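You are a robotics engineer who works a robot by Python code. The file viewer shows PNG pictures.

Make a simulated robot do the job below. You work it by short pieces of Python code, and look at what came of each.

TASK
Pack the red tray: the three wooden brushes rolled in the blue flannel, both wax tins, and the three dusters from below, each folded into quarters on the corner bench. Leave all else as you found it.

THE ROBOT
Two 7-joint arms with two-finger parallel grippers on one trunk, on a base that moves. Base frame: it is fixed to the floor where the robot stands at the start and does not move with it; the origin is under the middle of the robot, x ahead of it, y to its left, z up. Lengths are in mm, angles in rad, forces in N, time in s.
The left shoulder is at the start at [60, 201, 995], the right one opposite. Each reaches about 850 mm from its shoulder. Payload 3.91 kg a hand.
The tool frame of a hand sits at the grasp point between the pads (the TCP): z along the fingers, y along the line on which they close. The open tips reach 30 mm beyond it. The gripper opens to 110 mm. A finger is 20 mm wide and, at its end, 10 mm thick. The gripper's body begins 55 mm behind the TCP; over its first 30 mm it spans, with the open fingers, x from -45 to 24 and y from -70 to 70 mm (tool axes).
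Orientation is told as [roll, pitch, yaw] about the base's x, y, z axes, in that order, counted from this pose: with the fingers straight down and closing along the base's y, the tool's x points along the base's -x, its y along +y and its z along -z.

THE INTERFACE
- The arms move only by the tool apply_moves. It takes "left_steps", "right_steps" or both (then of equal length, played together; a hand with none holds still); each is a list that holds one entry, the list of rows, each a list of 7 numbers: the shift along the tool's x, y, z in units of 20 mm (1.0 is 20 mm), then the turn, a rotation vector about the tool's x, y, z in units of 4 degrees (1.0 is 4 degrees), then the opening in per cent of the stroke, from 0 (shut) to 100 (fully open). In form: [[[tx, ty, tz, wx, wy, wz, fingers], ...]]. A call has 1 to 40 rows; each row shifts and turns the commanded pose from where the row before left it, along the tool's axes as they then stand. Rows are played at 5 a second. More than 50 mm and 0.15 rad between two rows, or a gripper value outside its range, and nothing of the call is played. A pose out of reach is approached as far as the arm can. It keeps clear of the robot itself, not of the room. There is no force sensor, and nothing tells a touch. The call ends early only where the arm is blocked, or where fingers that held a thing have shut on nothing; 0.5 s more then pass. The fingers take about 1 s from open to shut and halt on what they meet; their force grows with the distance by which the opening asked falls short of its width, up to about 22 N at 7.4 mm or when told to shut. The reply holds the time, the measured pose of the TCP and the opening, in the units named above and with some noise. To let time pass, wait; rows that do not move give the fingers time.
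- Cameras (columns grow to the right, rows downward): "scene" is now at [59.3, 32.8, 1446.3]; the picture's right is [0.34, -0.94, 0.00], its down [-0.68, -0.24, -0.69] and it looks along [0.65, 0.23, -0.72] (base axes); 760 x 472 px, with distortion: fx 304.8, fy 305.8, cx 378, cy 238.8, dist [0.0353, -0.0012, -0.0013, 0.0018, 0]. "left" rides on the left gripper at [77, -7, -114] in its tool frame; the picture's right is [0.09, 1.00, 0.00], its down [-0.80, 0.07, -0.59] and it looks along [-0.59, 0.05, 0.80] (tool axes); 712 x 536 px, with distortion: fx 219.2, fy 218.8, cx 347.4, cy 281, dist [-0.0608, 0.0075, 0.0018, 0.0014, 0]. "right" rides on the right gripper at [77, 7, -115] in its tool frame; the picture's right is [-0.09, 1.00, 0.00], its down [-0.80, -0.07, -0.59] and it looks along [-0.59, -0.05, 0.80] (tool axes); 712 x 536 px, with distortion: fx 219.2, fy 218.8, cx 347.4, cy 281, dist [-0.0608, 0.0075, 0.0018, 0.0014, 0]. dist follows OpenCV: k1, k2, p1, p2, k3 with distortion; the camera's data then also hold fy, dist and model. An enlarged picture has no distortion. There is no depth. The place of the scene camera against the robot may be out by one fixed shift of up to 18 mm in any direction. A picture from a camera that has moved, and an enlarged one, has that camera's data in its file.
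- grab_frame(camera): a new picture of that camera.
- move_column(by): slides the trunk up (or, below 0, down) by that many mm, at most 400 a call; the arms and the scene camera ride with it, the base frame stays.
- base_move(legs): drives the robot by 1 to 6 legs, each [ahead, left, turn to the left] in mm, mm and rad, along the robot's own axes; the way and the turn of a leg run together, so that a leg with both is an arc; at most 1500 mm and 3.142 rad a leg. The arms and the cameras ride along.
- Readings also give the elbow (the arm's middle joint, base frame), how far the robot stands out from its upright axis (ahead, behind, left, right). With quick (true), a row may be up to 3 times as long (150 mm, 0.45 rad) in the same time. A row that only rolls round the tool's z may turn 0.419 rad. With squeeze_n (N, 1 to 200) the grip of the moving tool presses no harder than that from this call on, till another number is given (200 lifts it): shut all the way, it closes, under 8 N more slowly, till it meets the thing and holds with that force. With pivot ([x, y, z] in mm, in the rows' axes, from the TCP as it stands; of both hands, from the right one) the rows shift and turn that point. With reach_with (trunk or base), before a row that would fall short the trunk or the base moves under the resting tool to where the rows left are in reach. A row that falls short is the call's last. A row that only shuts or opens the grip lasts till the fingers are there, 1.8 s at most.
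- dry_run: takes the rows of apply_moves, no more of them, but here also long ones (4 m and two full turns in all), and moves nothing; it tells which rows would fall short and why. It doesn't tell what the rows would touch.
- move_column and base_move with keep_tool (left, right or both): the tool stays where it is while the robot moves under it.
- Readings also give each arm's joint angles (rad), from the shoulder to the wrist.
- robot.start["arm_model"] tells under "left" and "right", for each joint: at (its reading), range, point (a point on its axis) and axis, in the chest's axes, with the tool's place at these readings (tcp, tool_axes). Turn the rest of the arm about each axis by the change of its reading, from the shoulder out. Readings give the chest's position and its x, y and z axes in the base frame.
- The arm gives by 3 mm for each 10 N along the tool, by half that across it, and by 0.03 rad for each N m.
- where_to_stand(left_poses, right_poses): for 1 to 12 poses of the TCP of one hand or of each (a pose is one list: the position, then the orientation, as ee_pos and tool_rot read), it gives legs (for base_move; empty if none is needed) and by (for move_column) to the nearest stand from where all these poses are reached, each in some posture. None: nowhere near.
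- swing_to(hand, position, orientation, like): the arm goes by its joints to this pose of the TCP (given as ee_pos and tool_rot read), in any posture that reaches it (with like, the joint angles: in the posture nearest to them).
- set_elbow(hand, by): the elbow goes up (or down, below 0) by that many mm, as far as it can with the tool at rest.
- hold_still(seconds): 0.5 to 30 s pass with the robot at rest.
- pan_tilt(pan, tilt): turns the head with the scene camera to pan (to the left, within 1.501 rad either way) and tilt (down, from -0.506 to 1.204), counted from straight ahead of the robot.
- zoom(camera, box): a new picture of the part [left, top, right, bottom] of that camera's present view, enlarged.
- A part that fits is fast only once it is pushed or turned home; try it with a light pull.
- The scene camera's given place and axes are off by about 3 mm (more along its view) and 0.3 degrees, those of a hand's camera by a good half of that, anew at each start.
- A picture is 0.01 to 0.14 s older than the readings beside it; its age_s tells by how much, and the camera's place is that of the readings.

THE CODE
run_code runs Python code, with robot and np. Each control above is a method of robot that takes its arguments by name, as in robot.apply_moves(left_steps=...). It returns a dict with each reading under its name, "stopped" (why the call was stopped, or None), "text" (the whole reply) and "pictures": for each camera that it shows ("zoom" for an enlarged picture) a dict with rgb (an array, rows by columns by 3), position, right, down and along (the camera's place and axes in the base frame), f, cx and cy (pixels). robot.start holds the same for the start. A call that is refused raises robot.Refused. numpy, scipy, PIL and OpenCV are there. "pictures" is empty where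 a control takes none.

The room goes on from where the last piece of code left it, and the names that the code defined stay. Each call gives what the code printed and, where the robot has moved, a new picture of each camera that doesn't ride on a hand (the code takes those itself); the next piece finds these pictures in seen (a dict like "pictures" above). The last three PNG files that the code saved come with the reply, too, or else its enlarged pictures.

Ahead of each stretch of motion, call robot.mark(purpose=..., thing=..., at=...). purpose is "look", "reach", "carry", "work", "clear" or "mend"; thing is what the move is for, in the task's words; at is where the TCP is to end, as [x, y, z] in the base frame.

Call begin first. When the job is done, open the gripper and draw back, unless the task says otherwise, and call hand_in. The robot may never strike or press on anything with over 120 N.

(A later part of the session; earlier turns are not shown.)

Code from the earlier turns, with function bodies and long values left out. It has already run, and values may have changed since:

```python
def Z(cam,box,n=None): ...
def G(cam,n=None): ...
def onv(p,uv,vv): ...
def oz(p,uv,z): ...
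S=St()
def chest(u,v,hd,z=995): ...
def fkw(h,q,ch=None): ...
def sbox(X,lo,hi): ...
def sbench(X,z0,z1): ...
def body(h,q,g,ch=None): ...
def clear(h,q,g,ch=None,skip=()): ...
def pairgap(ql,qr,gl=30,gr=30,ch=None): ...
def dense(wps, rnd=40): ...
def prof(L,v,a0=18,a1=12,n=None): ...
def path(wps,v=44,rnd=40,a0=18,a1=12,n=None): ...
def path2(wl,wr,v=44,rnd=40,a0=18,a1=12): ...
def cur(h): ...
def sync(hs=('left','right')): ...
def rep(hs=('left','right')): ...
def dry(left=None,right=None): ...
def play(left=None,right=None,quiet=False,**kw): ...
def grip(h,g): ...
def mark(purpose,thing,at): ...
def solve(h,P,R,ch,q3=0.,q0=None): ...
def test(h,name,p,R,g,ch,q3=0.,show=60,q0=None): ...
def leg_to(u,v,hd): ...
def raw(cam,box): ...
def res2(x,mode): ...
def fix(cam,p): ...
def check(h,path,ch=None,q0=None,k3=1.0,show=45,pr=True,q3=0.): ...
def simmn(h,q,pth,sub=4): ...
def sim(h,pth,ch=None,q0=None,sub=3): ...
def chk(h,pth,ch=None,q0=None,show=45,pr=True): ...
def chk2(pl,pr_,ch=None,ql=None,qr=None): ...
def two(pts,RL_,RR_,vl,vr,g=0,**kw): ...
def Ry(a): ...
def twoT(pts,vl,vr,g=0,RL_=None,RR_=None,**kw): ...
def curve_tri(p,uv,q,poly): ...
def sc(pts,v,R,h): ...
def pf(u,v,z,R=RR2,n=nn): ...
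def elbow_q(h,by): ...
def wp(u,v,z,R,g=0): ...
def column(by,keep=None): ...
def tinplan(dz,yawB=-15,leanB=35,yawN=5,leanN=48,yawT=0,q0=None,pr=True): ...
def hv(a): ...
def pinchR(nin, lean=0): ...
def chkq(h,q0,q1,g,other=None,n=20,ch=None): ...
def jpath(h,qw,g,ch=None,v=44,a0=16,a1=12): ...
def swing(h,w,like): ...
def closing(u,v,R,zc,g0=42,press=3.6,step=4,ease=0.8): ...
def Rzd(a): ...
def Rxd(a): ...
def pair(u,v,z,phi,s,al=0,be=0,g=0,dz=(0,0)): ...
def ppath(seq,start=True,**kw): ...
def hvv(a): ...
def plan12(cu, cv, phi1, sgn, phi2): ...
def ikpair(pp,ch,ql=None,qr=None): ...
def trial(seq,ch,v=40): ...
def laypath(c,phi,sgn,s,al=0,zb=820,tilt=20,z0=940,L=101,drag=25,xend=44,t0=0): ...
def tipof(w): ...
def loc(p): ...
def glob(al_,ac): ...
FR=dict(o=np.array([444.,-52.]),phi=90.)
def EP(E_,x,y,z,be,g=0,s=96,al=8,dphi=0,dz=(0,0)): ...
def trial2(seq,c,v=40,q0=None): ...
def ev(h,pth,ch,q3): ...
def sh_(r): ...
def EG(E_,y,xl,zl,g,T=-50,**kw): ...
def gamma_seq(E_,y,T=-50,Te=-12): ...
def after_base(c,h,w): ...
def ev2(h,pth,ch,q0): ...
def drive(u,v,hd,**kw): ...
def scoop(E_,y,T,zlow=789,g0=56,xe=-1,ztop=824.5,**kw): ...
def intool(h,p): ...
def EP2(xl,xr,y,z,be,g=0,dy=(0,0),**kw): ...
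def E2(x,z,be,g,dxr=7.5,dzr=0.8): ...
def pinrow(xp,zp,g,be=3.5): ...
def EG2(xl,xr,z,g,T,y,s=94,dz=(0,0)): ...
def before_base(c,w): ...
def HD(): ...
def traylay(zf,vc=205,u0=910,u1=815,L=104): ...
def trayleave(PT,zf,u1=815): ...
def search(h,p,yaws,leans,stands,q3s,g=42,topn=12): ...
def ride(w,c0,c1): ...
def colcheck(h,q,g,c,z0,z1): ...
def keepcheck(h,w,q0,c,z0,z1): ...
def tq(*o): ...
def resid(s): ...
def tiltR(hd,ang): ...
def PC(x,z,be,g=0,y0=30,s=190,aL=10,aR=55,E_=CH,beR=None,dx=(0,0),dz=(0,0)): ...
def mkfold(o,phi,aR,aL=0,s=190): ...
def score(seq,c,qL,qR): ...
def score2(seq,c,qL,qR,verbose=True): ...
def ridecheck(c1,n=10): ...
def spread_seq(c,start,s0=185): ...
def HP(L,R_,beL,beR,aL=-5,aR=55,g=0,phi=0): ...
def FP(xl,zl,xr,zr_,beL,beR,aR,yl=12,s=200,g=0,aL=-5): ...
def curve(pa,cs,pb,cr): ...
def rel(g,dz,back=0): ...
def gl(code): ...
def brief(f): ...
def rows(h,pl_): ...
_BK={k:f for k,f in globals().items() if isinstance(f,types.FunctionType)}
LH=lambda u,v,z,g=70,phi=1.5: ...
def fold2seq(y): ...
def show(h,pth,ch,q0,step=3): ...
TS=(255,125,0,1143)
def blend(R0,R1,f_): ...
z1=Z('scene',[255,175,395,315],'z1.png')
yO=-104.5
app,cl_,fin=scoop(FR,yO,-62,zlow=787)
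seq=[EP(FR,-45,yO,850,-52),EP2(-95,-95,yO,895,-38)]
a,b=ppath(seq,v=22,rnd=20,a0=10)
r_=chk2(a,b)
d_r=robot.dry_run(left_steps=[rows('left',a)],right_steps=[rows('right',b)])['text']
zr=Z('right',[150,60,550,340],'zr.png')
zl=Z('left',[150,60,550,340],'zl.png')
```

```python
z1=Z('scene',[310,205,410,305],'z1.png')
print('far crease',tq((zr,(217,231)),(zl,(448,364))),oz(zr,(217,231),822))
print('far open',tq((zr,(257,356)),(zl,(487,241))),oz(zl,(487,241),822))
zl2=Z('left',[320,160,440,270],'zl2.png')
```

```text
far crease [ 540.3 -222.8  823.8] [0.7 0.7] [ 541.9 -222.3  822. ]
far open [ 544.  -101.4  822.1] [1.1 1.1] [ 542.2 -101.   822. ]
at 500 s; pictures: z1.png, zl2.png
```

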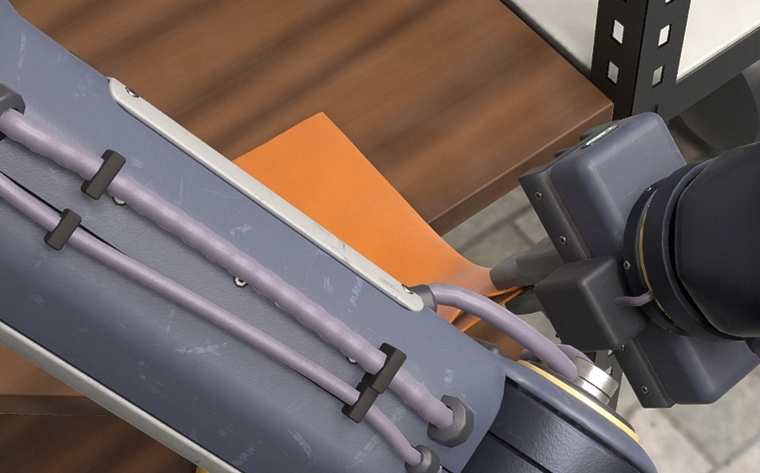

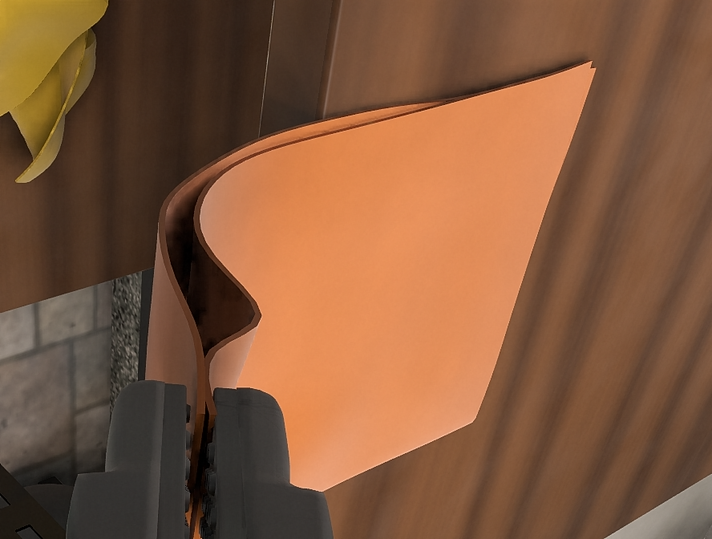

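```python
y2=-109.5
seq=[EP(FR,-60,-106.5,913,-31),EP(FR,-23,y2+1,919,-25)]
a,b=ppath(seq,v=20,rnd=20,a0=10)
def go(a,b,minc=15):
    r_=chk2(a,b); 
    d_r=robot.dry_run(left_steps=[rows('left',a)],right_steps=[rows('right',b)])['text']; print(len(a),d_r)
    assert 'every row' in d_r and r_[0]>minc
    play(left=a,right=b)
_BK['go']=go
go(a,b)
zr=Z('right',[200,120,480,340],'zr.png')
zl=Z('left',[220,120,500,340],'zl.png')
```

```text
left n 6 err 0 q [0.22, 0.65, 0.92, 2.15, -1.43, 1.16, 0.61] margin 0.36(j4) minq6 1.16 dq 0.10 elbow [ 434.1  169.6 1280.6] 
    []
right n 6 err 0 q [0.37, 1.13, 1.26, 1.8, 1.71, -1.1, 2.21] margin 0.46(j4) minq6 0.88 dq 0.10 elbow [  70.3 -424.5 1140.5] 
    []
   pair (32, 'body', 'body', 0)
6 every row is in reach
  left at [ 407.8 -108.9  945.5] off [-0.6 -0.6 -0.4] rot off [-0.  -0.2  0. ] gap 2.7 q [0.21, 0.65, 0.92, 2.15, -1.44, 1.17, 0.63] elbow [ 435.3  169.1 1281. ]
  right at [ 409.4 -213.3  945.6] off [ 0.9 -0.6 -0.3] rot off [ 0.   0.2 -0.1] gap 2.7 q [0.37, 1.11, 1.25, 1.8, 1.73, -1.09, 2.21] elbow [  68.9 -422.1 1146. ]
  t 502.4 chest [  24.2   68.4 1043.5] hd -38.5 stopped None
at 503 s; pictures: scene, zr.png, zl.png
```

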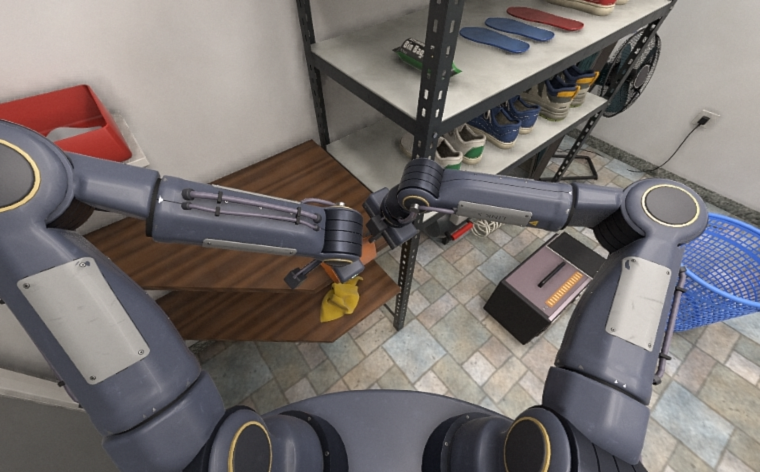

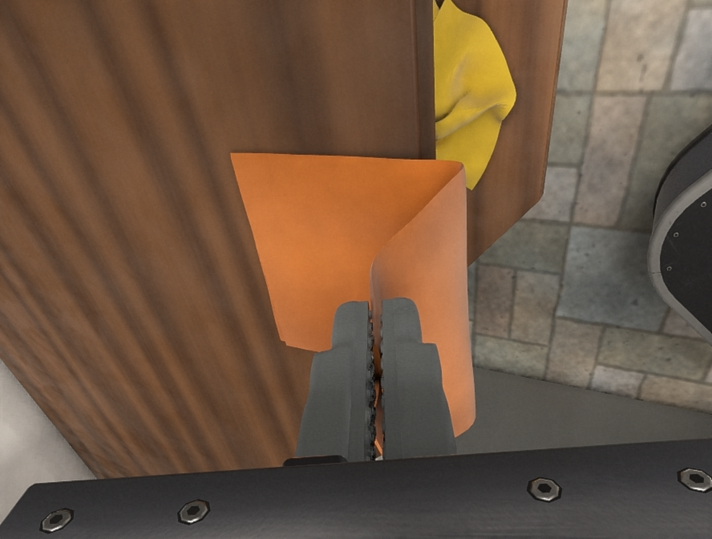

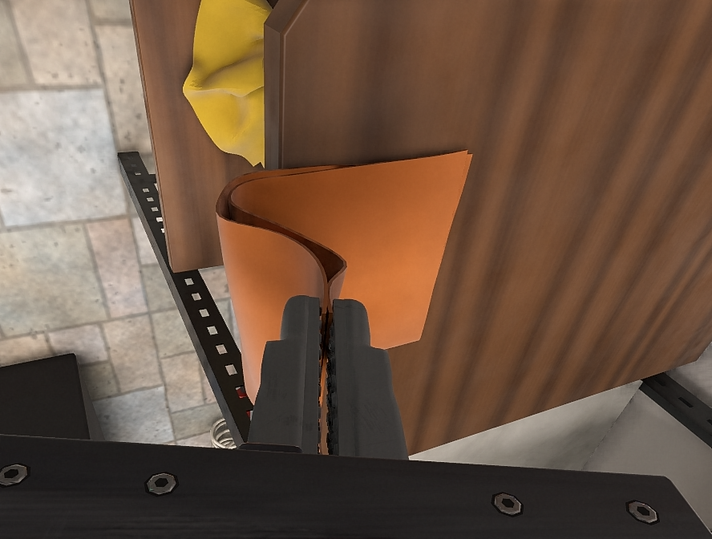

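```python
print('far crease',tq((zr,(231,153)),(zl,(419,340))),oz(zr,(231,153),822))
print('far open',tq((zr,(281,342)),(zl,(471,153))),oz(zl,(468,150),821),oz(zl,(473,154),823))
```

```text
far crease [ 544.5 -221.9  821.7] [0.2 0.2] [ 544.5 -221.9  822. ]
far open [ 545.  -101.1  822.7] [0.9 0.9] [ 542.9 -100.   821. ] [ 545.  -101.3  823. ]
at 503 s; pictures: none, as the robot has not moved
```

```python
seq=[EP(FR,25,y2,880,-18),EP(FR,58,y2,843,-12),EP(FR,76.5,y2,831,-10)]
a,b=ppath(seq,v=18,rnd=20,a0=10,a1=6)
go(a,b)
zr=Z('right',[220,140,480,340],'zr.png')
zl=Z('left',[220,140,480,340],'zl.png')
```

```text
left n 10 err 0 q [0.51, 0.89, 0.84, 1.85, -1.38, 0.98, 0.15] margin 0.51(j4) minq6 0.98 dq 0.06 elbow [ 493.9  197.3 1200.9] 
    [('fing/bench', 8, 9)]
right n 10 err 0 q [0.03, 1.44, 1.09, 1.13, 1.8, -1.29, 1.92] margin 0.62(j2) minq6 1.10 dq 0.09 elbow [ 190.1 -355.4 1082.1] 
    [('fing/bench', 8, 9), ('cam/rack', 41, 8)]
   pair (32, 'body', 'body', 0)
10 every row is in reach
  left at [ 514.1 -109.5  860.3] off [-1.3 -0.2  0. ] rot off [-0.  -0.2 -0.1] gap 2.7 q [0.5, 0.88, 0.83, 1.85, -1.38, 0.98, 0.16] elbow [ 492.4  197.1 1203. ]
  right at [ 516. -213.  863.] off [0.7 0.7 2.7] rot off [0.1 0.2 0. ] gap 3.4 q [0.03, 1.42, 1.08, 1.13, 1.82, -1.29, 1.92] elbow [ 189.7 -353.5 1087. ]
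  t 504.9 chest [  24.2   69.1 1043.4] hd -38.5 stopped None
at 505 s; pictures: scene, zr.png, zl.png
```

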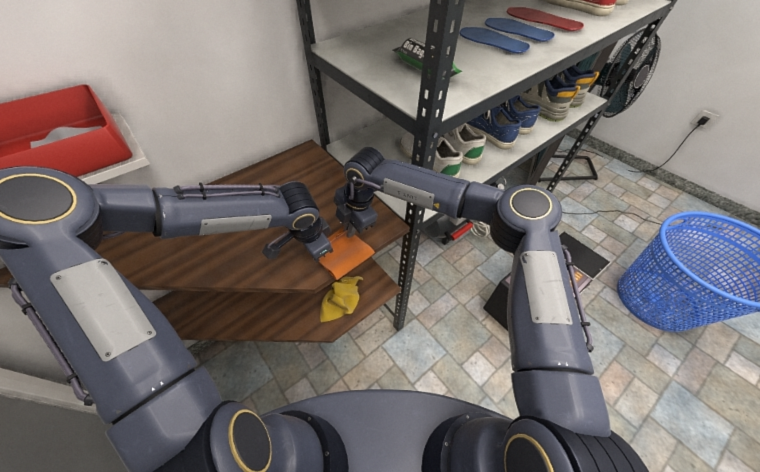

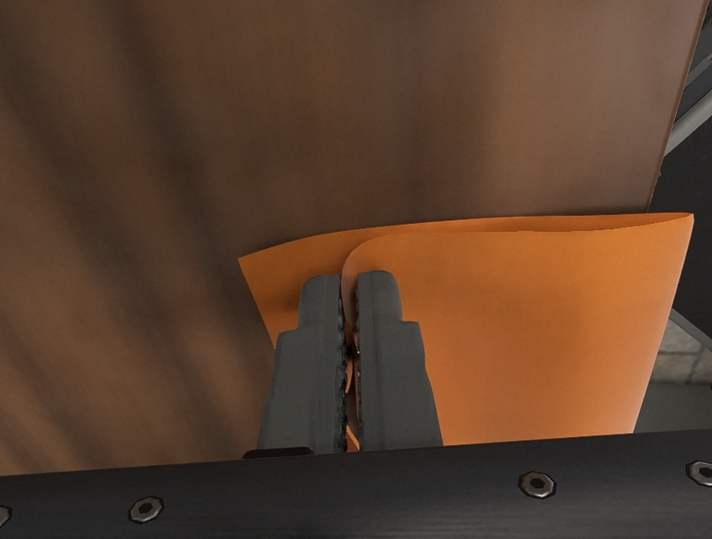

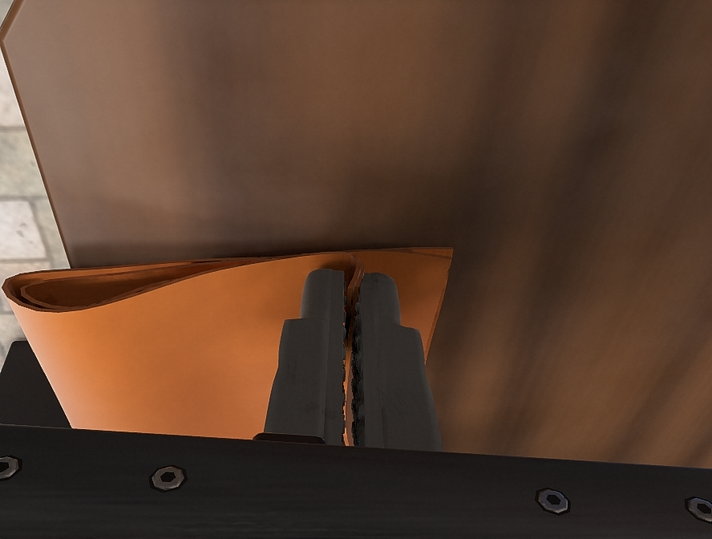

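```python
x0=76.5
rr_=[EP(FR,x0+5,y2,833,-10,12),EP(FR,x0+9.5,y2,834.5,-10,21),EP(FR,x0+13.5,y2,836,-10,29),EP(FR,x0+16,y2,839,-10,34),EP(FR,x0+16,y2,847,-10,35),EP(FR,x0+14,y2,858,-10,36),EP(FR,x0+12,y2,865,-10,36)]
a=[x[0] for x in rr_]; b=[x[1] for x in rr_]
mark('clear','orange duster',a[-1][0])
go(a,b)
zr=Z('right',[220,120,500,340],'zr.png')
zl=Z('left',[200,120,480,340],'zl.png')
z1=Z('scene',[295,205,395,305],'z1.png')
```

```text
left n 7 err 0 q [0.52, 0.83, 0.89, 1.8, -1.28, 1.04, 0.05] margin 0.82(j4) minq6 0.98 dq 0.02 elbow [ 485.5  206.6 1215.3] 
    [('fing/bench', 9, 0)]
right n 7 err 0 q [-0.02, 1.4, 1.1, 1.05, 1.85, -1.34, 1.88] margin 0.62(j2) minq6 1.29 dq 0.03 elbow [ 197.  -343.4 1099.5] 
    [('fing/bench', 9, 0), ('cam/rack', 41, 3)]
   pair (32, 'body', 'body', 0)
7 every row is in reach
  left at [ 527.  -109.1  893.7] off [-0.4  0.2 -0.6] rot off [-0.   0.2  0. ] gap 36.9 q [0.52, 0.83, 0.9, 1.81, -1.28, 1.04, 0.06] elbow [ 484.7  208.2 1215. ]
  right at [ 528.6 -213.6  894. ] off [ 1.3  0.1 -0.3] rot off [ 0.1 -0.2 -0.2] gap 37.2 q [-0.02, 1.39, 1.1, 1.06, 1.86, -1.34, 1.89] elbow [ 195.1 -343.8 1101. ]
  t 506.9 chest [  25.    68.6 1042.5] hd -38.5 stopped None
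at 507 s; pictures: scene, zr.png, zl.png, z1.png
```

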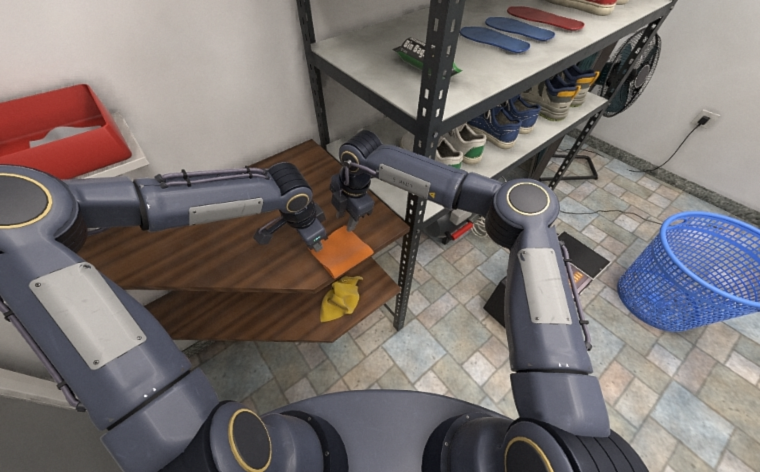

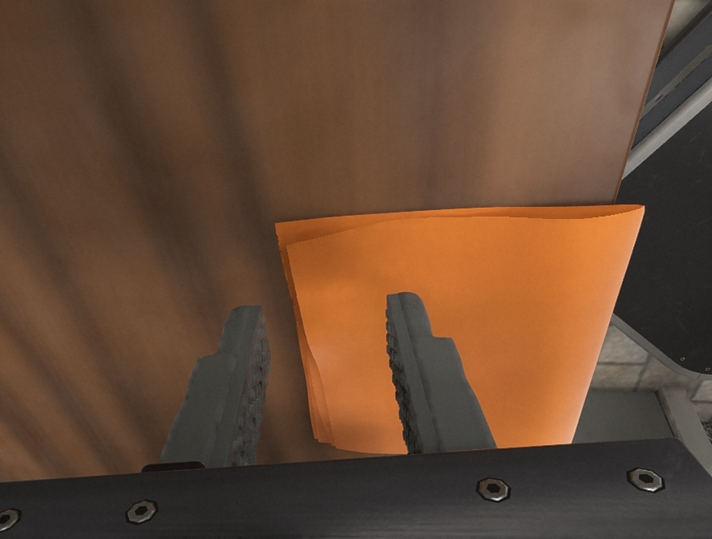

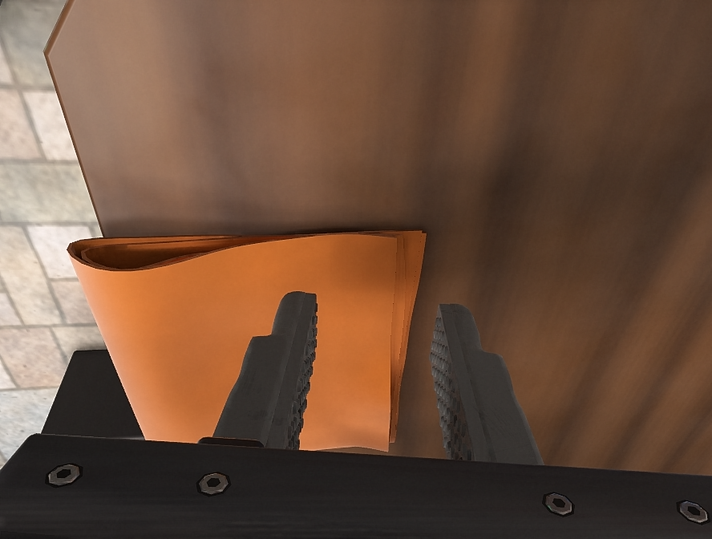

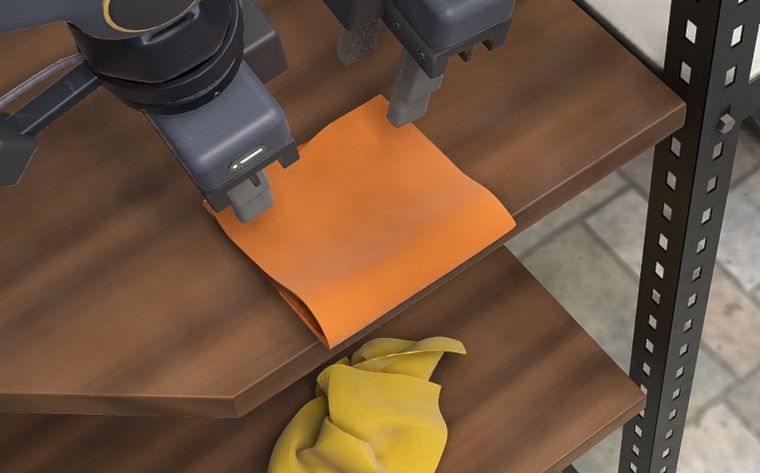

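```python
print('crease L',tq((z1,(330,349)),(zl,(67,247))))
print('crease R',tq((z1,(515,226)),(zr,(645,206))))
print('far L bottom',oz(zl,(426,232),822),' top',oz(zl,(395,238),827),'third',oz(zl,(404,236),825))
print('far R bottom',oz(zr,(275,223),822),' top',oz(zr,(286,245),827))
print('loop top L',onv(zl,(120,270),-102),onv(zl,(90,265),-102),onv(zl,(160,266),-102))
```

```text
crease L [ 432.6 -106.1  825.3] [0.4 0.4]
crease R [ 435.7 -227.8  823.3] [0.1 0.1]
far L bottom [ 555.9 -102.   822. ]  top [ 543.1 -101.9  827. ] third [ 546.9 -102.1  825. ]
far R bottom [ 557.8 -223.4  822. ]  top [ 553.4 -217.3  827. ]
loop top L [ 454.3 -102.   847.8] [ 445.2 -102.   844.8] [ 465.4 -102.   845.6]
at 507 s; pictures: none, as the robot has not moved
```

```python
y2=-111
PR=lambda x,z,be=0,g=36,dxr=0,dzr=0.8: EP2(x,x+dxr,y2,z,be,g,dz=(0,dzr),s=90)
a,b=ppath([PR(73,843,-1),PR(72,833)],v=14,rnd=8,a1=5)
rr_=[PR(72,829),PR(72,826),PR(72,825.5)]+[PR(72-12*f_,825.5,dxr=-3*f_) for f_ in (0.15,0.45,0.75,1,1)]
a+=[x[0] for x in rr_]; b+=[x[1] for x in rr_]
mark('work','orange duster (draw the crease over the bench edge)',a[-1][0])
go(a,b)
zr=Z('right',[220,120,500,340],'zr.png')
zl=Z('left',[200,120,480,340],'zl.png')
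z1=Z('scene',[295,205,395,305],'z1.png')
```

```text
left n 14 err 0 q [0.55, 0.94, 0.89, 1.77, -1.2, 1.03, 0.0] margin 0.87(j4) minq6 1.03 dq 0.03 elbow [ 504.3  202.  1179.6] 
    [('fing/bench', 5, 10)]
right n 14 err 0 q [-0.03, 1.45, 1.05, 1.02, 1.89, -1.45, 1.88] margin 0.53(j6) minq6 1.37 dq 0.03 elbow [ 205.5 -338.1 1082.9] 
    [('fing/bench', 5, 10), ('cam/rack', 41, 0)]
   pair (26, 'body', 'body', 3)
14 every row is in reach
  left at [ 504.5 -114.   855.9] off [ 0.5 -0.2  0.7] rot off [-0.  -0.1  0.1] gap 36.1 q [0.54, 0.93, 0.88, 1.77, -1.19, 1.02, 0.0] elbow [ 501.6  202.4 1185. ]
  right at [ 502.1 -212.   855.5] off [ 1.1  0.1 -0.5] rot off [ 0.   0.3 -0.2] gap 35.3 q [-0.03, 1.47, 1.08, 1.02, 1.87, -1.47, 1.88] elbow [ 204.7 -337.5 1080. ]
  t 509.8 chest [  24.9   68.6 1043.1] hd -38.5 stopped None
at 510 s; pictures: scene, zr.png, zl.png, z1.png
```

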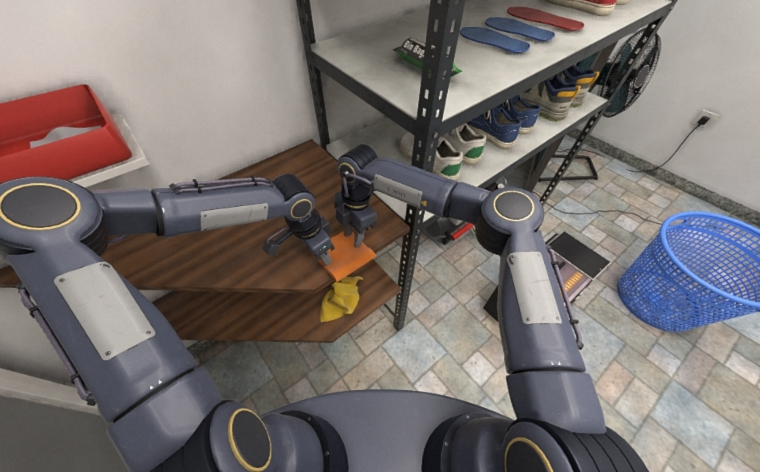

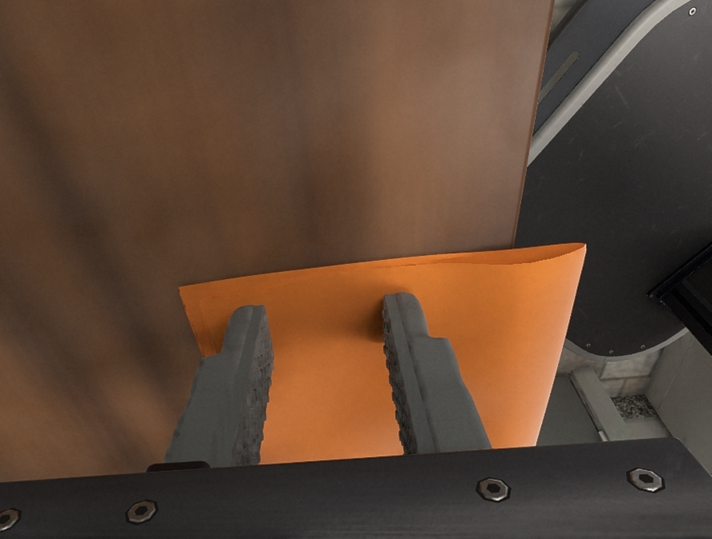

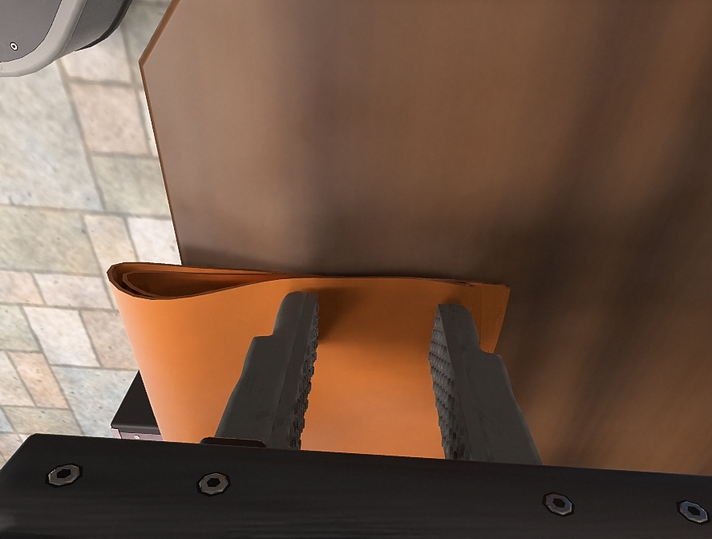

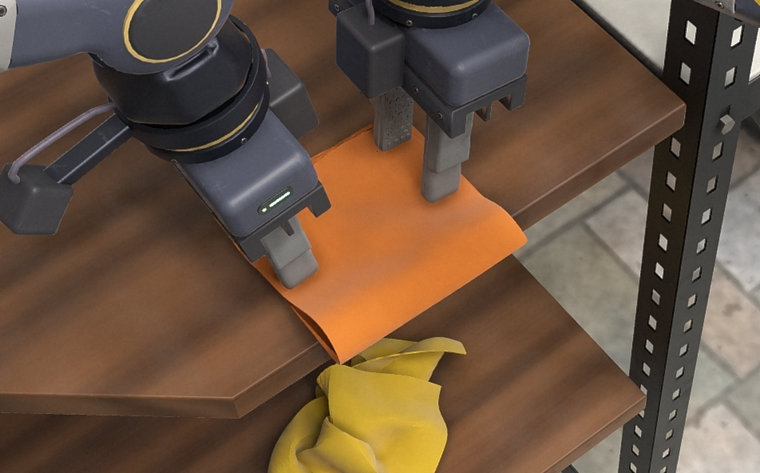

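```python
print('crease L',tq((z1,(340,364)),(zl,(108,271))))
print('crease R',tq((z1,(528,240)),(zr,(587,244))))
print('far L bottom',oz(zl,(511,287),822),' top',oz(zl,(477,287),826),'third',oz(zl,(486,285),825))
print('far R bottom',oz(zr,(179,288),822))
print('loop top L',onv(zl,(160,299),-108),onv(zl,(130,297),-108),onv(zl,(200,294),-108))
y3=-113
seq=[PR(59,840),EP(FR,45,y2,872,-14,40,s=93),EP(FR,-15,y3,878,-42,50,s=95),EG(FR,y3,-56,830,56,-56),EG(FR,y3,-52,797,56,-60)]
a,b=ppath(seq,v=36,rnd=25,a0=8)
print(len(a),chk2(a,b))
for x in a: print(np.round(tipof(x)),np.round(tipof(x)-x[1][:,1]*x[2]/2),round(x[2]))
```

```text
crease L [ 422.8 -105.5  825.1] [0.5 0.5]
crease R [ 424.2 -227.4  824.1] [0.1 0.1]
far L bottom [ 544.3 -101.9  822. ]  top [ 532.8 -100.5  826. ] third [ 535.6 -100.2  825. ]
far R bottom [ 545.1 -223.9  822. ]
loop top L [ 440.5 -108.   834.4] [ 432.1 -108.   834.6] [ 450.8 -108.   830.3]
left n 13 err 0 q [-0.28, 1.26, 0.43, 2.21, -2.02, 1.74, 1.4] margin 0.26(j6) minq6 1.01 dq 0.19 elbow [ 408.2  -41.1 1169.9] 
    [('fing/bench', 12, 0)]
right n 13 err 0 q [0.85, 1.56, 1.07, 2.17, 0.4, -0.7, 2.63] margin 0.36(j7) minq6 0.70 dq 0.27 elbow [ -28.2 -452.5  958.8] 
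    [('fing/bench', 13, 0), ('cam/rack', 40, 4)]
   pair (26, 'body', 'body', 0)
13 (26, np.float64(0.03331949547355846))
[ 503. -118.  833.] [ 485. -118.  833.] 36
[ 501. -118.  844.] [ 483. -118.  843.] 36
[ 497. -117.  853.] [ 478. -117.  851.] 38
[ 491. -117.  866.] [ 472. -117.  862.] 39
[ 481. -117.  872.] [ 461. -117.  866.] 41
[ 468. -117.  873.] [ 448. -117.  865.] 44
[ 454. -117.  875.] [ 434. -117.  863.] 46
[ 441. -117.  876.] [ 421. -117.  862.] 48
[ 427. -117.  875.] [ 409. -117.  857.] 50
[ 416. -117.  865.] [ 398. -117.  845.] 53
[ 406. -117.  851.] [ 390. -117.  828.] 56
[ 405. -117.  832.] [ 391. -117.  808.] 56
[ 406. -117.  821.] [ 392. -117.  797.] 56
at 510 s; pictures: none, as the robot has not moved
```

```python
y3=-114
seq=[PR(59,840),EP(FR,45,y2,872,-14,40,s=93),EP(FR,-15,y3,876,-42,50,s=95),EG(FR,y3,-52,830,56,-56),EG(FR,y3,-40,802,56,-62)]
a,b=ppath(seq,v=36,rnd=25,a0=8)
mark('reach','orange duster (crease of the quarter fold)',a[-1][0])
go(a,b)
zr=Z('right',[220,140,480,340],'zr.png')
zl=Z('left',[220,140,480,340],'zl.png')
z1=Z('scene',[295,205,395,305],'z1.png')
```

```text
left n 13 err 0 q [-0.27, 1.25, 0.41, 2.2, -2.05, 1.75, 1.39] margin 0.25(j6) minq6 1.01 dq 0.19 elbow [ 410.   -38.1 1172.2] 
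    [('fing/bench', 12, 0)]
right n 13 err 0 q [0.84, 1.59, 1.08, 2.14, 0.38, -0.68, 2.63] margin 0.36(j7) minq6 0.68 dq 0.26 elbow [ -24.3 -450.3  951.7] 
    [('fing/bench', 13, 0), ('cam/rack', 40, 4)]
   pair (26, 'body', 'body', 0)
13 every row is in reach
  left at [ 390.9 -114.4  840.6] off [ 0.  -0.5 -0.1] rot off [-0.4  0.1  0.1] gap 55.9 q [-0.32, 1.23, 0.37, 2.2, -2.02, 1.71, 1.42] elbow [ 396.9  -41.9 1183. ]
  right at [ 391.3 -218.4  840.8] off [ 0.3 -0.2  0.1] rot off [ 0.1  0.1 -0.3] gap 55.9 q [0.85, 1.61, 1.1, 2.15, 0.4, -0.7, 2.6] elbow [ -26.5 -447.6  945. ]
  t 513.8 chest [  23.6   68.  1043.3] hd -38.5 stopped None
at 514 s; pictures: scene, zr.png, zl.png, z1.png
```

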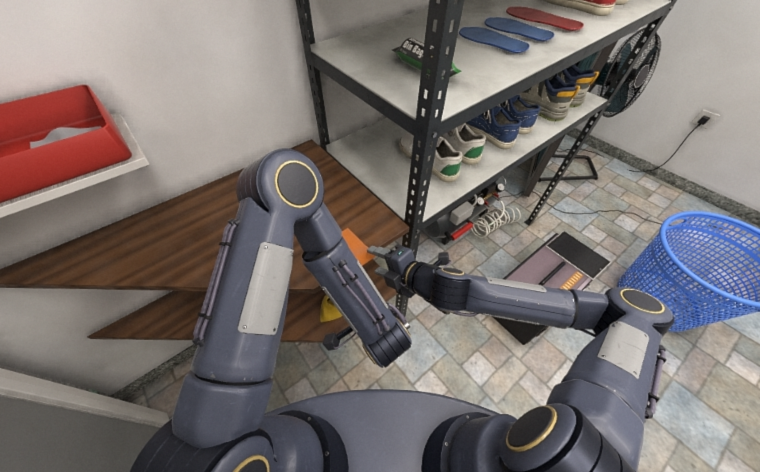

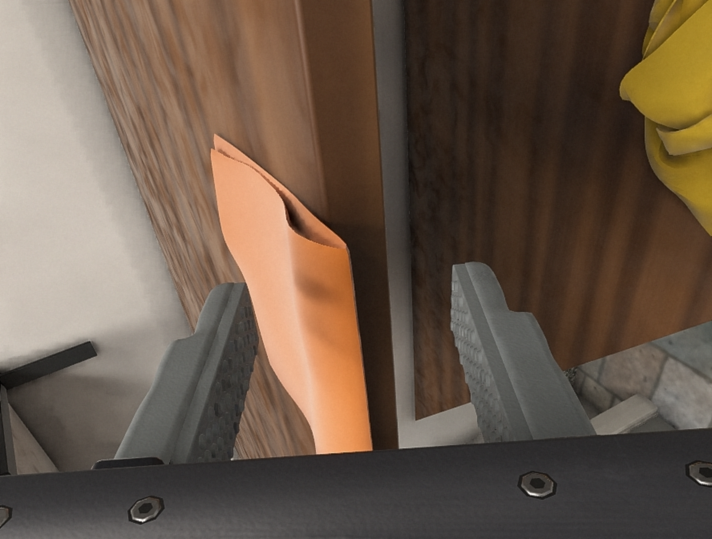

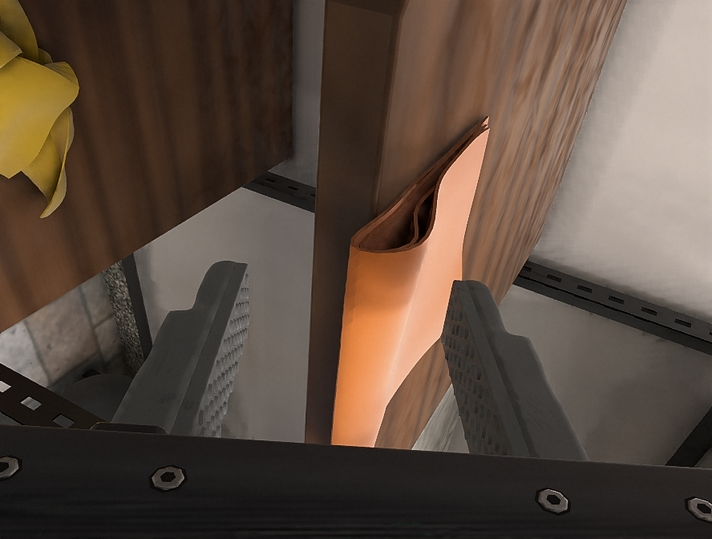

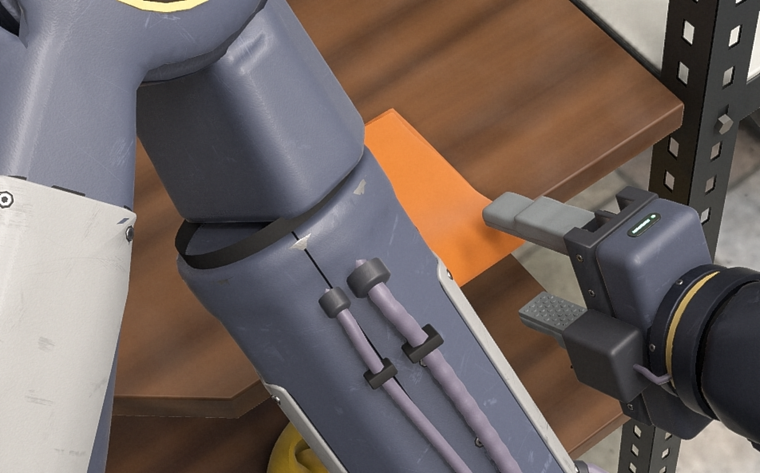

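```python
print(onv(zl,(352,242),-105.5),onv(zl,(425,235),-107),onv(zr,(347,248),-227.4),onv(zr,(292,228),-222))
T_=-66
prof_=[(-26,802,56),(-13,801,56),(-6,802,56),(-4.5,808,52),(-4.5,814,46),(-4,819,40),(-3,823,34),(-2,825,26),(-2,825,18),(-2,825.5,12),(-2,825.5,0),(-2,825.5,0)]
Ts=[-63.5,-65]+[T_]*10
rr_=[EG2(x,x+1,z,g,T,y3,s=95) for (x,z,g),T in zip(prof_,Ts)]
a=[x[0] for x in rr_]; b=[x[1] for x in rr_]
print(chk2(a,b)); dry(left=a,right=b)
```

```text
[ 425.6 -105.5  820.6] [ 445.1 -107.   835.4] [ 423.4 -227.4  822.4] [ 453.3 -222.   826.9]
left n 12 err 0 q [-0.3, 1.25, 0.29, 2.18, -2.09, 1.72, 1.41] margin 0.29(j6) minq6 1.70 dq 0.03 elbow [ 401.1  -43.2 1177.1] 
    [('fing/bench', 3, 5)]
right n 12 err 0 q [0.83, 1.69, 1.11, 2.06, 0.3, -0.65, 2.58] margin 0.37(j2) minq6 0.65 dq 0.04 elbow [ -14.9 -439.   920. ] 
    [('fing/bench', 2, 5)]
   pair (31, 'body', 'body', 0)
(31, np.float64(0.019792315008259762))
dry: every row is in reach
at 514 s; pictures: scene
```

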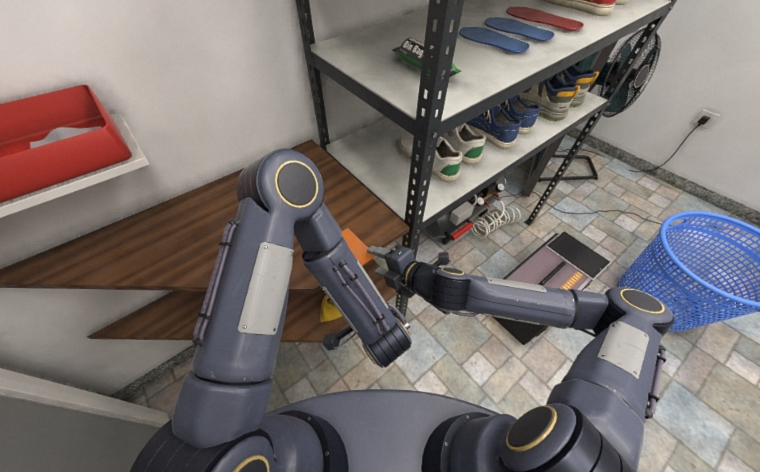

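```python
rr_=[EG2(x,x-0.5,z,g,T,y3,s=95) for (x,z,g),T in zip(prof_,Ts)]
a=[x[0] for x in rr_]; b=[x[1] for x in rr_]
mark('reach','orange duster (crease of the quarter fold)',a[-1][0])
go(a,b)
zr=Z('right',[270,170,430,300],'zr.png')
zl=Z('left',[270,170,430,300],'zl.png')
```

```text
left n 12 err 0 q [-0.3, 1.25, 0.29, 2.18, -2.09, 1.72, 1.41] margin 0.29(j6) minq6 1.70 dq 0.03 elbow [ 401.1  -43.2 1177.1] 
    [('fing/bench', 3, 5)]
right n 12 err 0 q [0.83, 1.69, 1.11, 2.07, 0.3, -0.65, 2.58] margin 0.37(j2) minq6 0.65 dq 0.04 elbow [ -16.3 -439.1  919.9] 
    [('fing/bench', 3, 5)]
   pair (31, 'body', 'body', 0)
12 every row is in reach
  left at [ 414.6 -115.1  837.8] off [-0.3 -0.7  0.2] rot off [ 0.  -0.2  0. ] gap 8.7 q [-0.31, 1.25, 0.29, 2.17, -2.08, 1.72, 1.41] elbow [ 398.4  -43.4 1178. ]
  right at [ 415.  -217.4  837.6] off [0.7 0.3 0. ] rot off [ 0.4  0.1 -0.2] gap 6.5 q [0.84, 1.7, 1.11, 2.07, 0.3, -0.65, 2.58] elbow [ -17.5 -436.9  918. ]
  t 516.7 chest [  23.6   68.  1043.4] hd -38.5 stopped None
at 517 s; pictures: scene, zr.png, zl.png
```

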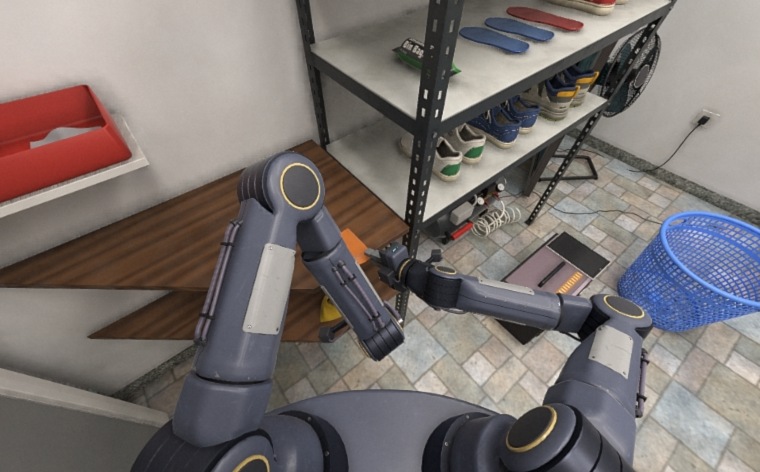

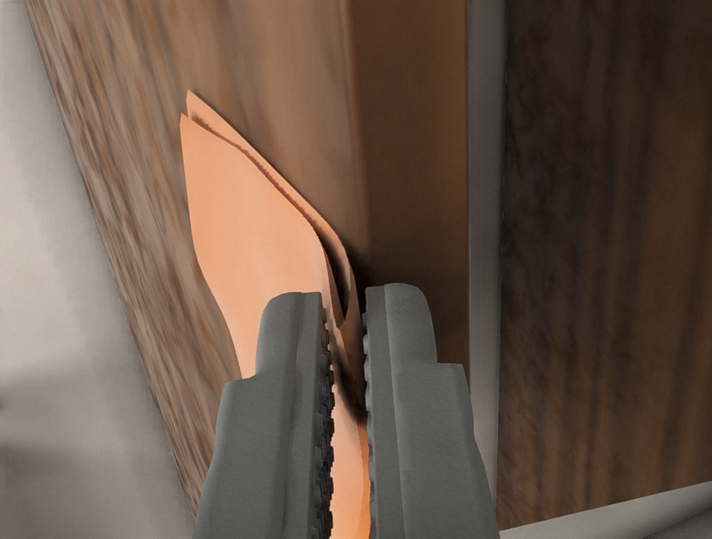

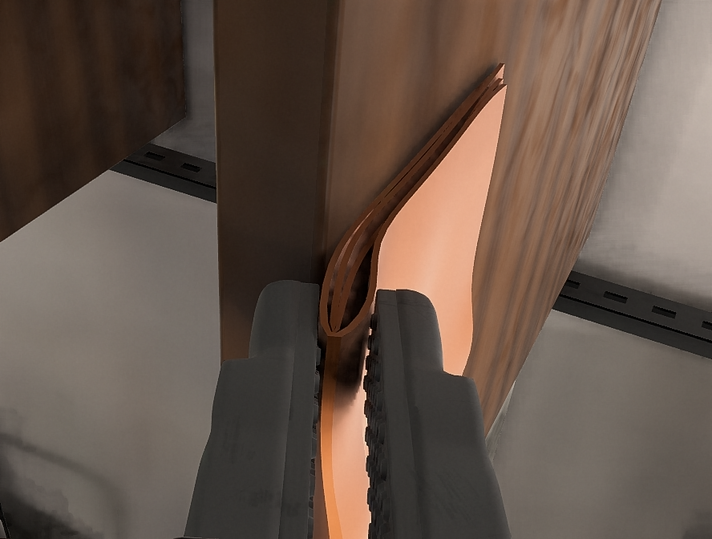

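```python
sO=95
c0=(S.c[0],S.c[1],HD(),S.c[2])
for (uu,vv,phi_,be_) in [(500,-130,55,-38),(520,-160,55,-35),(530,-140,58,-32),(520,-100,65,-35)]:
    hold=pair(uu,vv,1190,phi_,sO,7,be_)
    a1,b1=ppath([EP(FR,5,y3,880,-56,s=sO),EP(FR,22,y3+4,950,-47,s=sO),pair((466+uu)/2+5,(-162+vv)/2,1070,(90+phi_)/2+3,sO,7,-41),hold],v=38,a0=10)
    print('--',uu,vv,phi_); print(chk2(a1,b1)); ql2,qr2=S.ql.copy(),S.qr.copy()
    h2=(ride(hold[0],c0,TS),ride(hold[1],c0,TS)); print([np.round(tipof(x)) for x in h2])
    worst={}
    for f_ in np.linspace(0,1,12):
        cc_=np.array([c0[0],c0[1],c0[2],1143])*(1-f_)+np.array(TS)*f_
        for h,q in (('left',ql2),('right',qr2)):
            for k,v_ in clear(h,q,10,chest(*cc_)).items(): worst[(h,)+k]=min(worst.get((h,)+k,999),round(v_))
    print(sorted([(k,v_) for k,v_ in worst.items() if v_<90],key=lambda x:x[1]))
```

```text
-- 500 -130 55
left n 13 err 0 q [0.35, -0.01, 0.69, 1.66, -0.48, 0.95, -1.16] margin 0.33(j6) minq6 0.84 dq 0.35 elbow [ 262.4  280.1 1362. ] 
    [('fing/bench', 7, 0)]
right n 13 err 0 q [-0.2, 0.84, 1.31, 1.31, 1.68, -1.57, 2.76] margin 0.25(j7) minq6 0.67 dq 0.28 elbow [ 116.8 -304.8 1272.8] 
    [('fing/bench', 7, 0)]
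   pair (26, 'body', 'body', 8)
(26, np.float64(0.002817336496140029))
[array([ 748.,  314., 1290.]), array([ 754.,  219., 1290.])]
[]
-- 520 -160 55
left n 13 err 0 q [0.37, 0.17, 0.83, 1.51, -0.64, 1.08, -1.06] margin 0.33(j6) minq6 0.91 dq 0.32 elbow [ 320.1  259.  1349.5] 
    [('fing/bench', 7, 0)]
right n 13 err 0 q [-0.2, 0.88, 1.29, 1.17, 1.7, -1.58, 2.63] margin 0.37(j7) minq6 0.67 dq 0.28 elbow [ 126.7 -306.7 1263.5] 
    [('fing/bench', 7, 0)]
   pair (26, 'body', 'body', 9)
(26, np.float64(0.002158694639607958))
[array([ 783.,  303., 1290.]), array([ 788.,  208., 1290.])]
[]
-- 530 -140 58
left n 14 err 0 q [0.38, 0.16, 0.79, 1.48, -0.6, 1.14, -1.07] margin 0.33(j6) minq6 0.91 dq 0.30 elbow [ 315.6  261.1 1350.9] 
    [('fing/bench', 6, 0)]
right n 14 err 0 q [-0.27, 0.92, 1.28, 1.07, 1.72, -1.61, 2.56] margin 0.40(j6) minq6 0.67 dq 0.26 elbow [ 144.9 -291.7 1259.3] 
    [('fing/bench', 6, 0)]
   pair (26, 'body', 'body', 10)
(26, np.float64(0.0022550477887015394))
[array([ 776.,  324., 1290.]), array([ 786.,  230., 1290.])]
[]
-- 520 -100 65
left n 14 err 0 q [0.33, -0.03, 0.63, 1.64, -0.53, 1.04, -1.02] margin 0.33(j6) minq6 0.91 dq 0.29 elbow [ 255.4  282.8 1362.7] 
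    [('fing/bench', 6, 0)]
right n 14 err 0 q [-0.26, 0.91, 1.31, 1.17, 1.72, -1.55, 2.55] margin 0.41(j7) minq6 0.67 dq 0.26 elbow [ 141.4 -292.6 1261.8] 
    [('fing/bench', 6, 0)]
   pair (26, 'body', 'body', 10)
(26, np.float64(0.001667534281209746))
[array([ 737.,  348., 1290.]), array([ 759.,  256., 1290.])]
[]
at 517 s; pictures: none, as the robot has not moved
```

```python
uu,vv,phi_,be_=520,-160,55,-35
hold=pair(uu,vv,1190,phi_,sO,7,be_)
a1,b1=ppath([EP(FR,5,y3,880,-56,s=sO),EP(FR,22,y3+4,950,-47,s=sO),pair((466+uu)/2+5,(-162+vv)/2,1070,(90+phi_)/2+3,sO,7,-41),hold],v=36,a0=10)
mark('carry','orange duster',a1[-1][0])
go(a1,b1)
zr=Z('right',[220,140,480,340],'zr.png')
zl=Z('left',[220,140,480,340],'zl.png')
```

```text
left n 14 err 0 q [0.37, 0.17, 0.83, 1.51, -0.64, 1.08, -1.06] margin 0.33(j6) minq6 0.91 dq 0.29 elbow [ 320.1  259.  1349.5] 
    [('fing/bench', 6, 0)]
right n 14 err 0 q [-0.2, 0.88, 1.29, 1.17, 1.7, -1.58, 2.63] margin 0.37(j7) minq6 0.67 dq 0.25 elbow [ 126.8 -306.7 1263.4] 
    [('fing/bench', 6, 0)]
   pair (26, 'body', 'body', 9)
14 every row is in reach
  left at [ 534.9 -107.9 1214.5] off [-0.4  0.4  0.1] rot off [-0.2 -0.2  0.1] gap 8.0 q [0.39, 0.17, 0.87, 1.52, -0.65, 1.08, -1.04] elbow [ 320.3  262.4 1349. ]
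  right at [ 477.6 -192.  1214.5] off [1.  0.1 0.1] rot off [ 0.1 -0.2 -0.1] gap 4.9 q [-0.19, 0.87, 1.29, 1.18, 1.7, -1.58, 2.64] elbow [ 125.6 -306.2 1264. ]
  t 521.1 chest [  24.3   69.1 1043.2] hd -38.5 stopped None
at 522 s; pictures: scene, zr.png, zl.png
```

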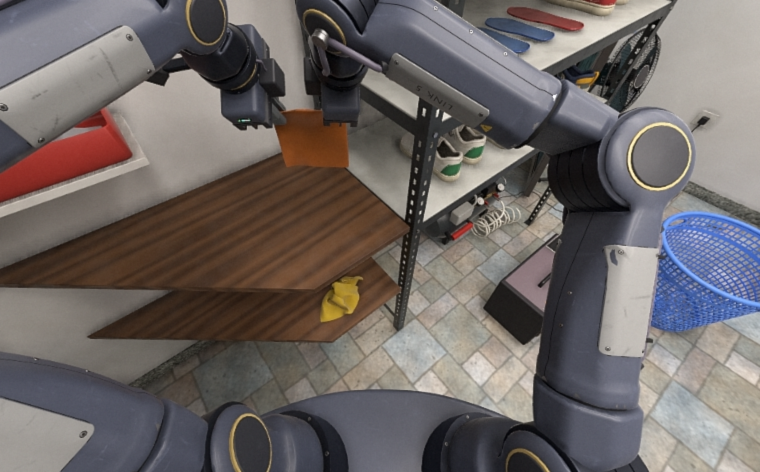

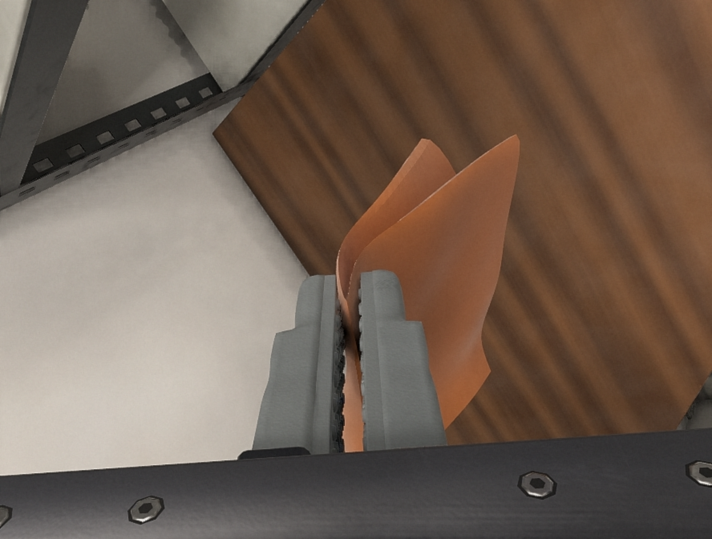

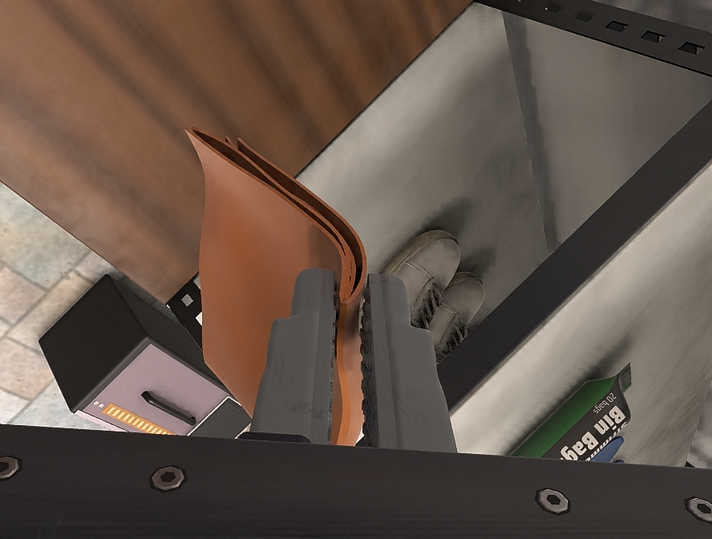

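```python
mark('carry','orange duster',ride(cur('left'),(S.c[0],S.c[1],HD(),S.c[2]),TS)[0])
column(100)
drive(255,125,0)
ps=G('scene'); zr=Z('right',[170,60,560,340],'zr.png'); zl=Z('left',[170,60,560,340],'zl.png')
```

```text
left at [ 535.3 -108.7 1313.1] off [-0.1 -0.4 -1.3] rot off [-0.2 -0.2  0.1] gap 8.0 q [0.39, 0.18, 0.87, 1.52, -0.66, 1.08, -1.03] elbow [ 321.2  262.  1449. ]
  right at [ 478.6 -193.2 1313. ] off [ 1.9 -1.1 -1.4] rot off [-0.   0.1 -0.1] gap 4.9 q [-0.19, 0.87, 1.29, 1.18, 1.7, -1.58, 2.63] elbow [ 125.6 -306.2 1364. ]
  t 523.7 chest [  24.7   68.9 1143.3] hd -38.5 stopped None
  left at [ 768.7  298.7 1314.2] off [0. 0. 0.] rot off [0. 0. 0.] gap 8.0 q [0.39, 0.18, 0.87, 1.51, -0.65, 1.09, -1.04] elbow [ 371.6  458.3 1449. ]
  right at [ 775.7  197.6 1314.1] off [0. 0. 0.] rot off [0. 0. 0.] gap 4.9 q [-0.19, 0.87, 1.29, 1.18, 1.7, -1.58, 2.63] elbow [ 568.3 -109.  1364. ]
  t 526.4 chest [ 257.5  123.  1143.3] hd -0.4 stopped None
at 527 s; pictures: scene, zr.png, zl.png
```

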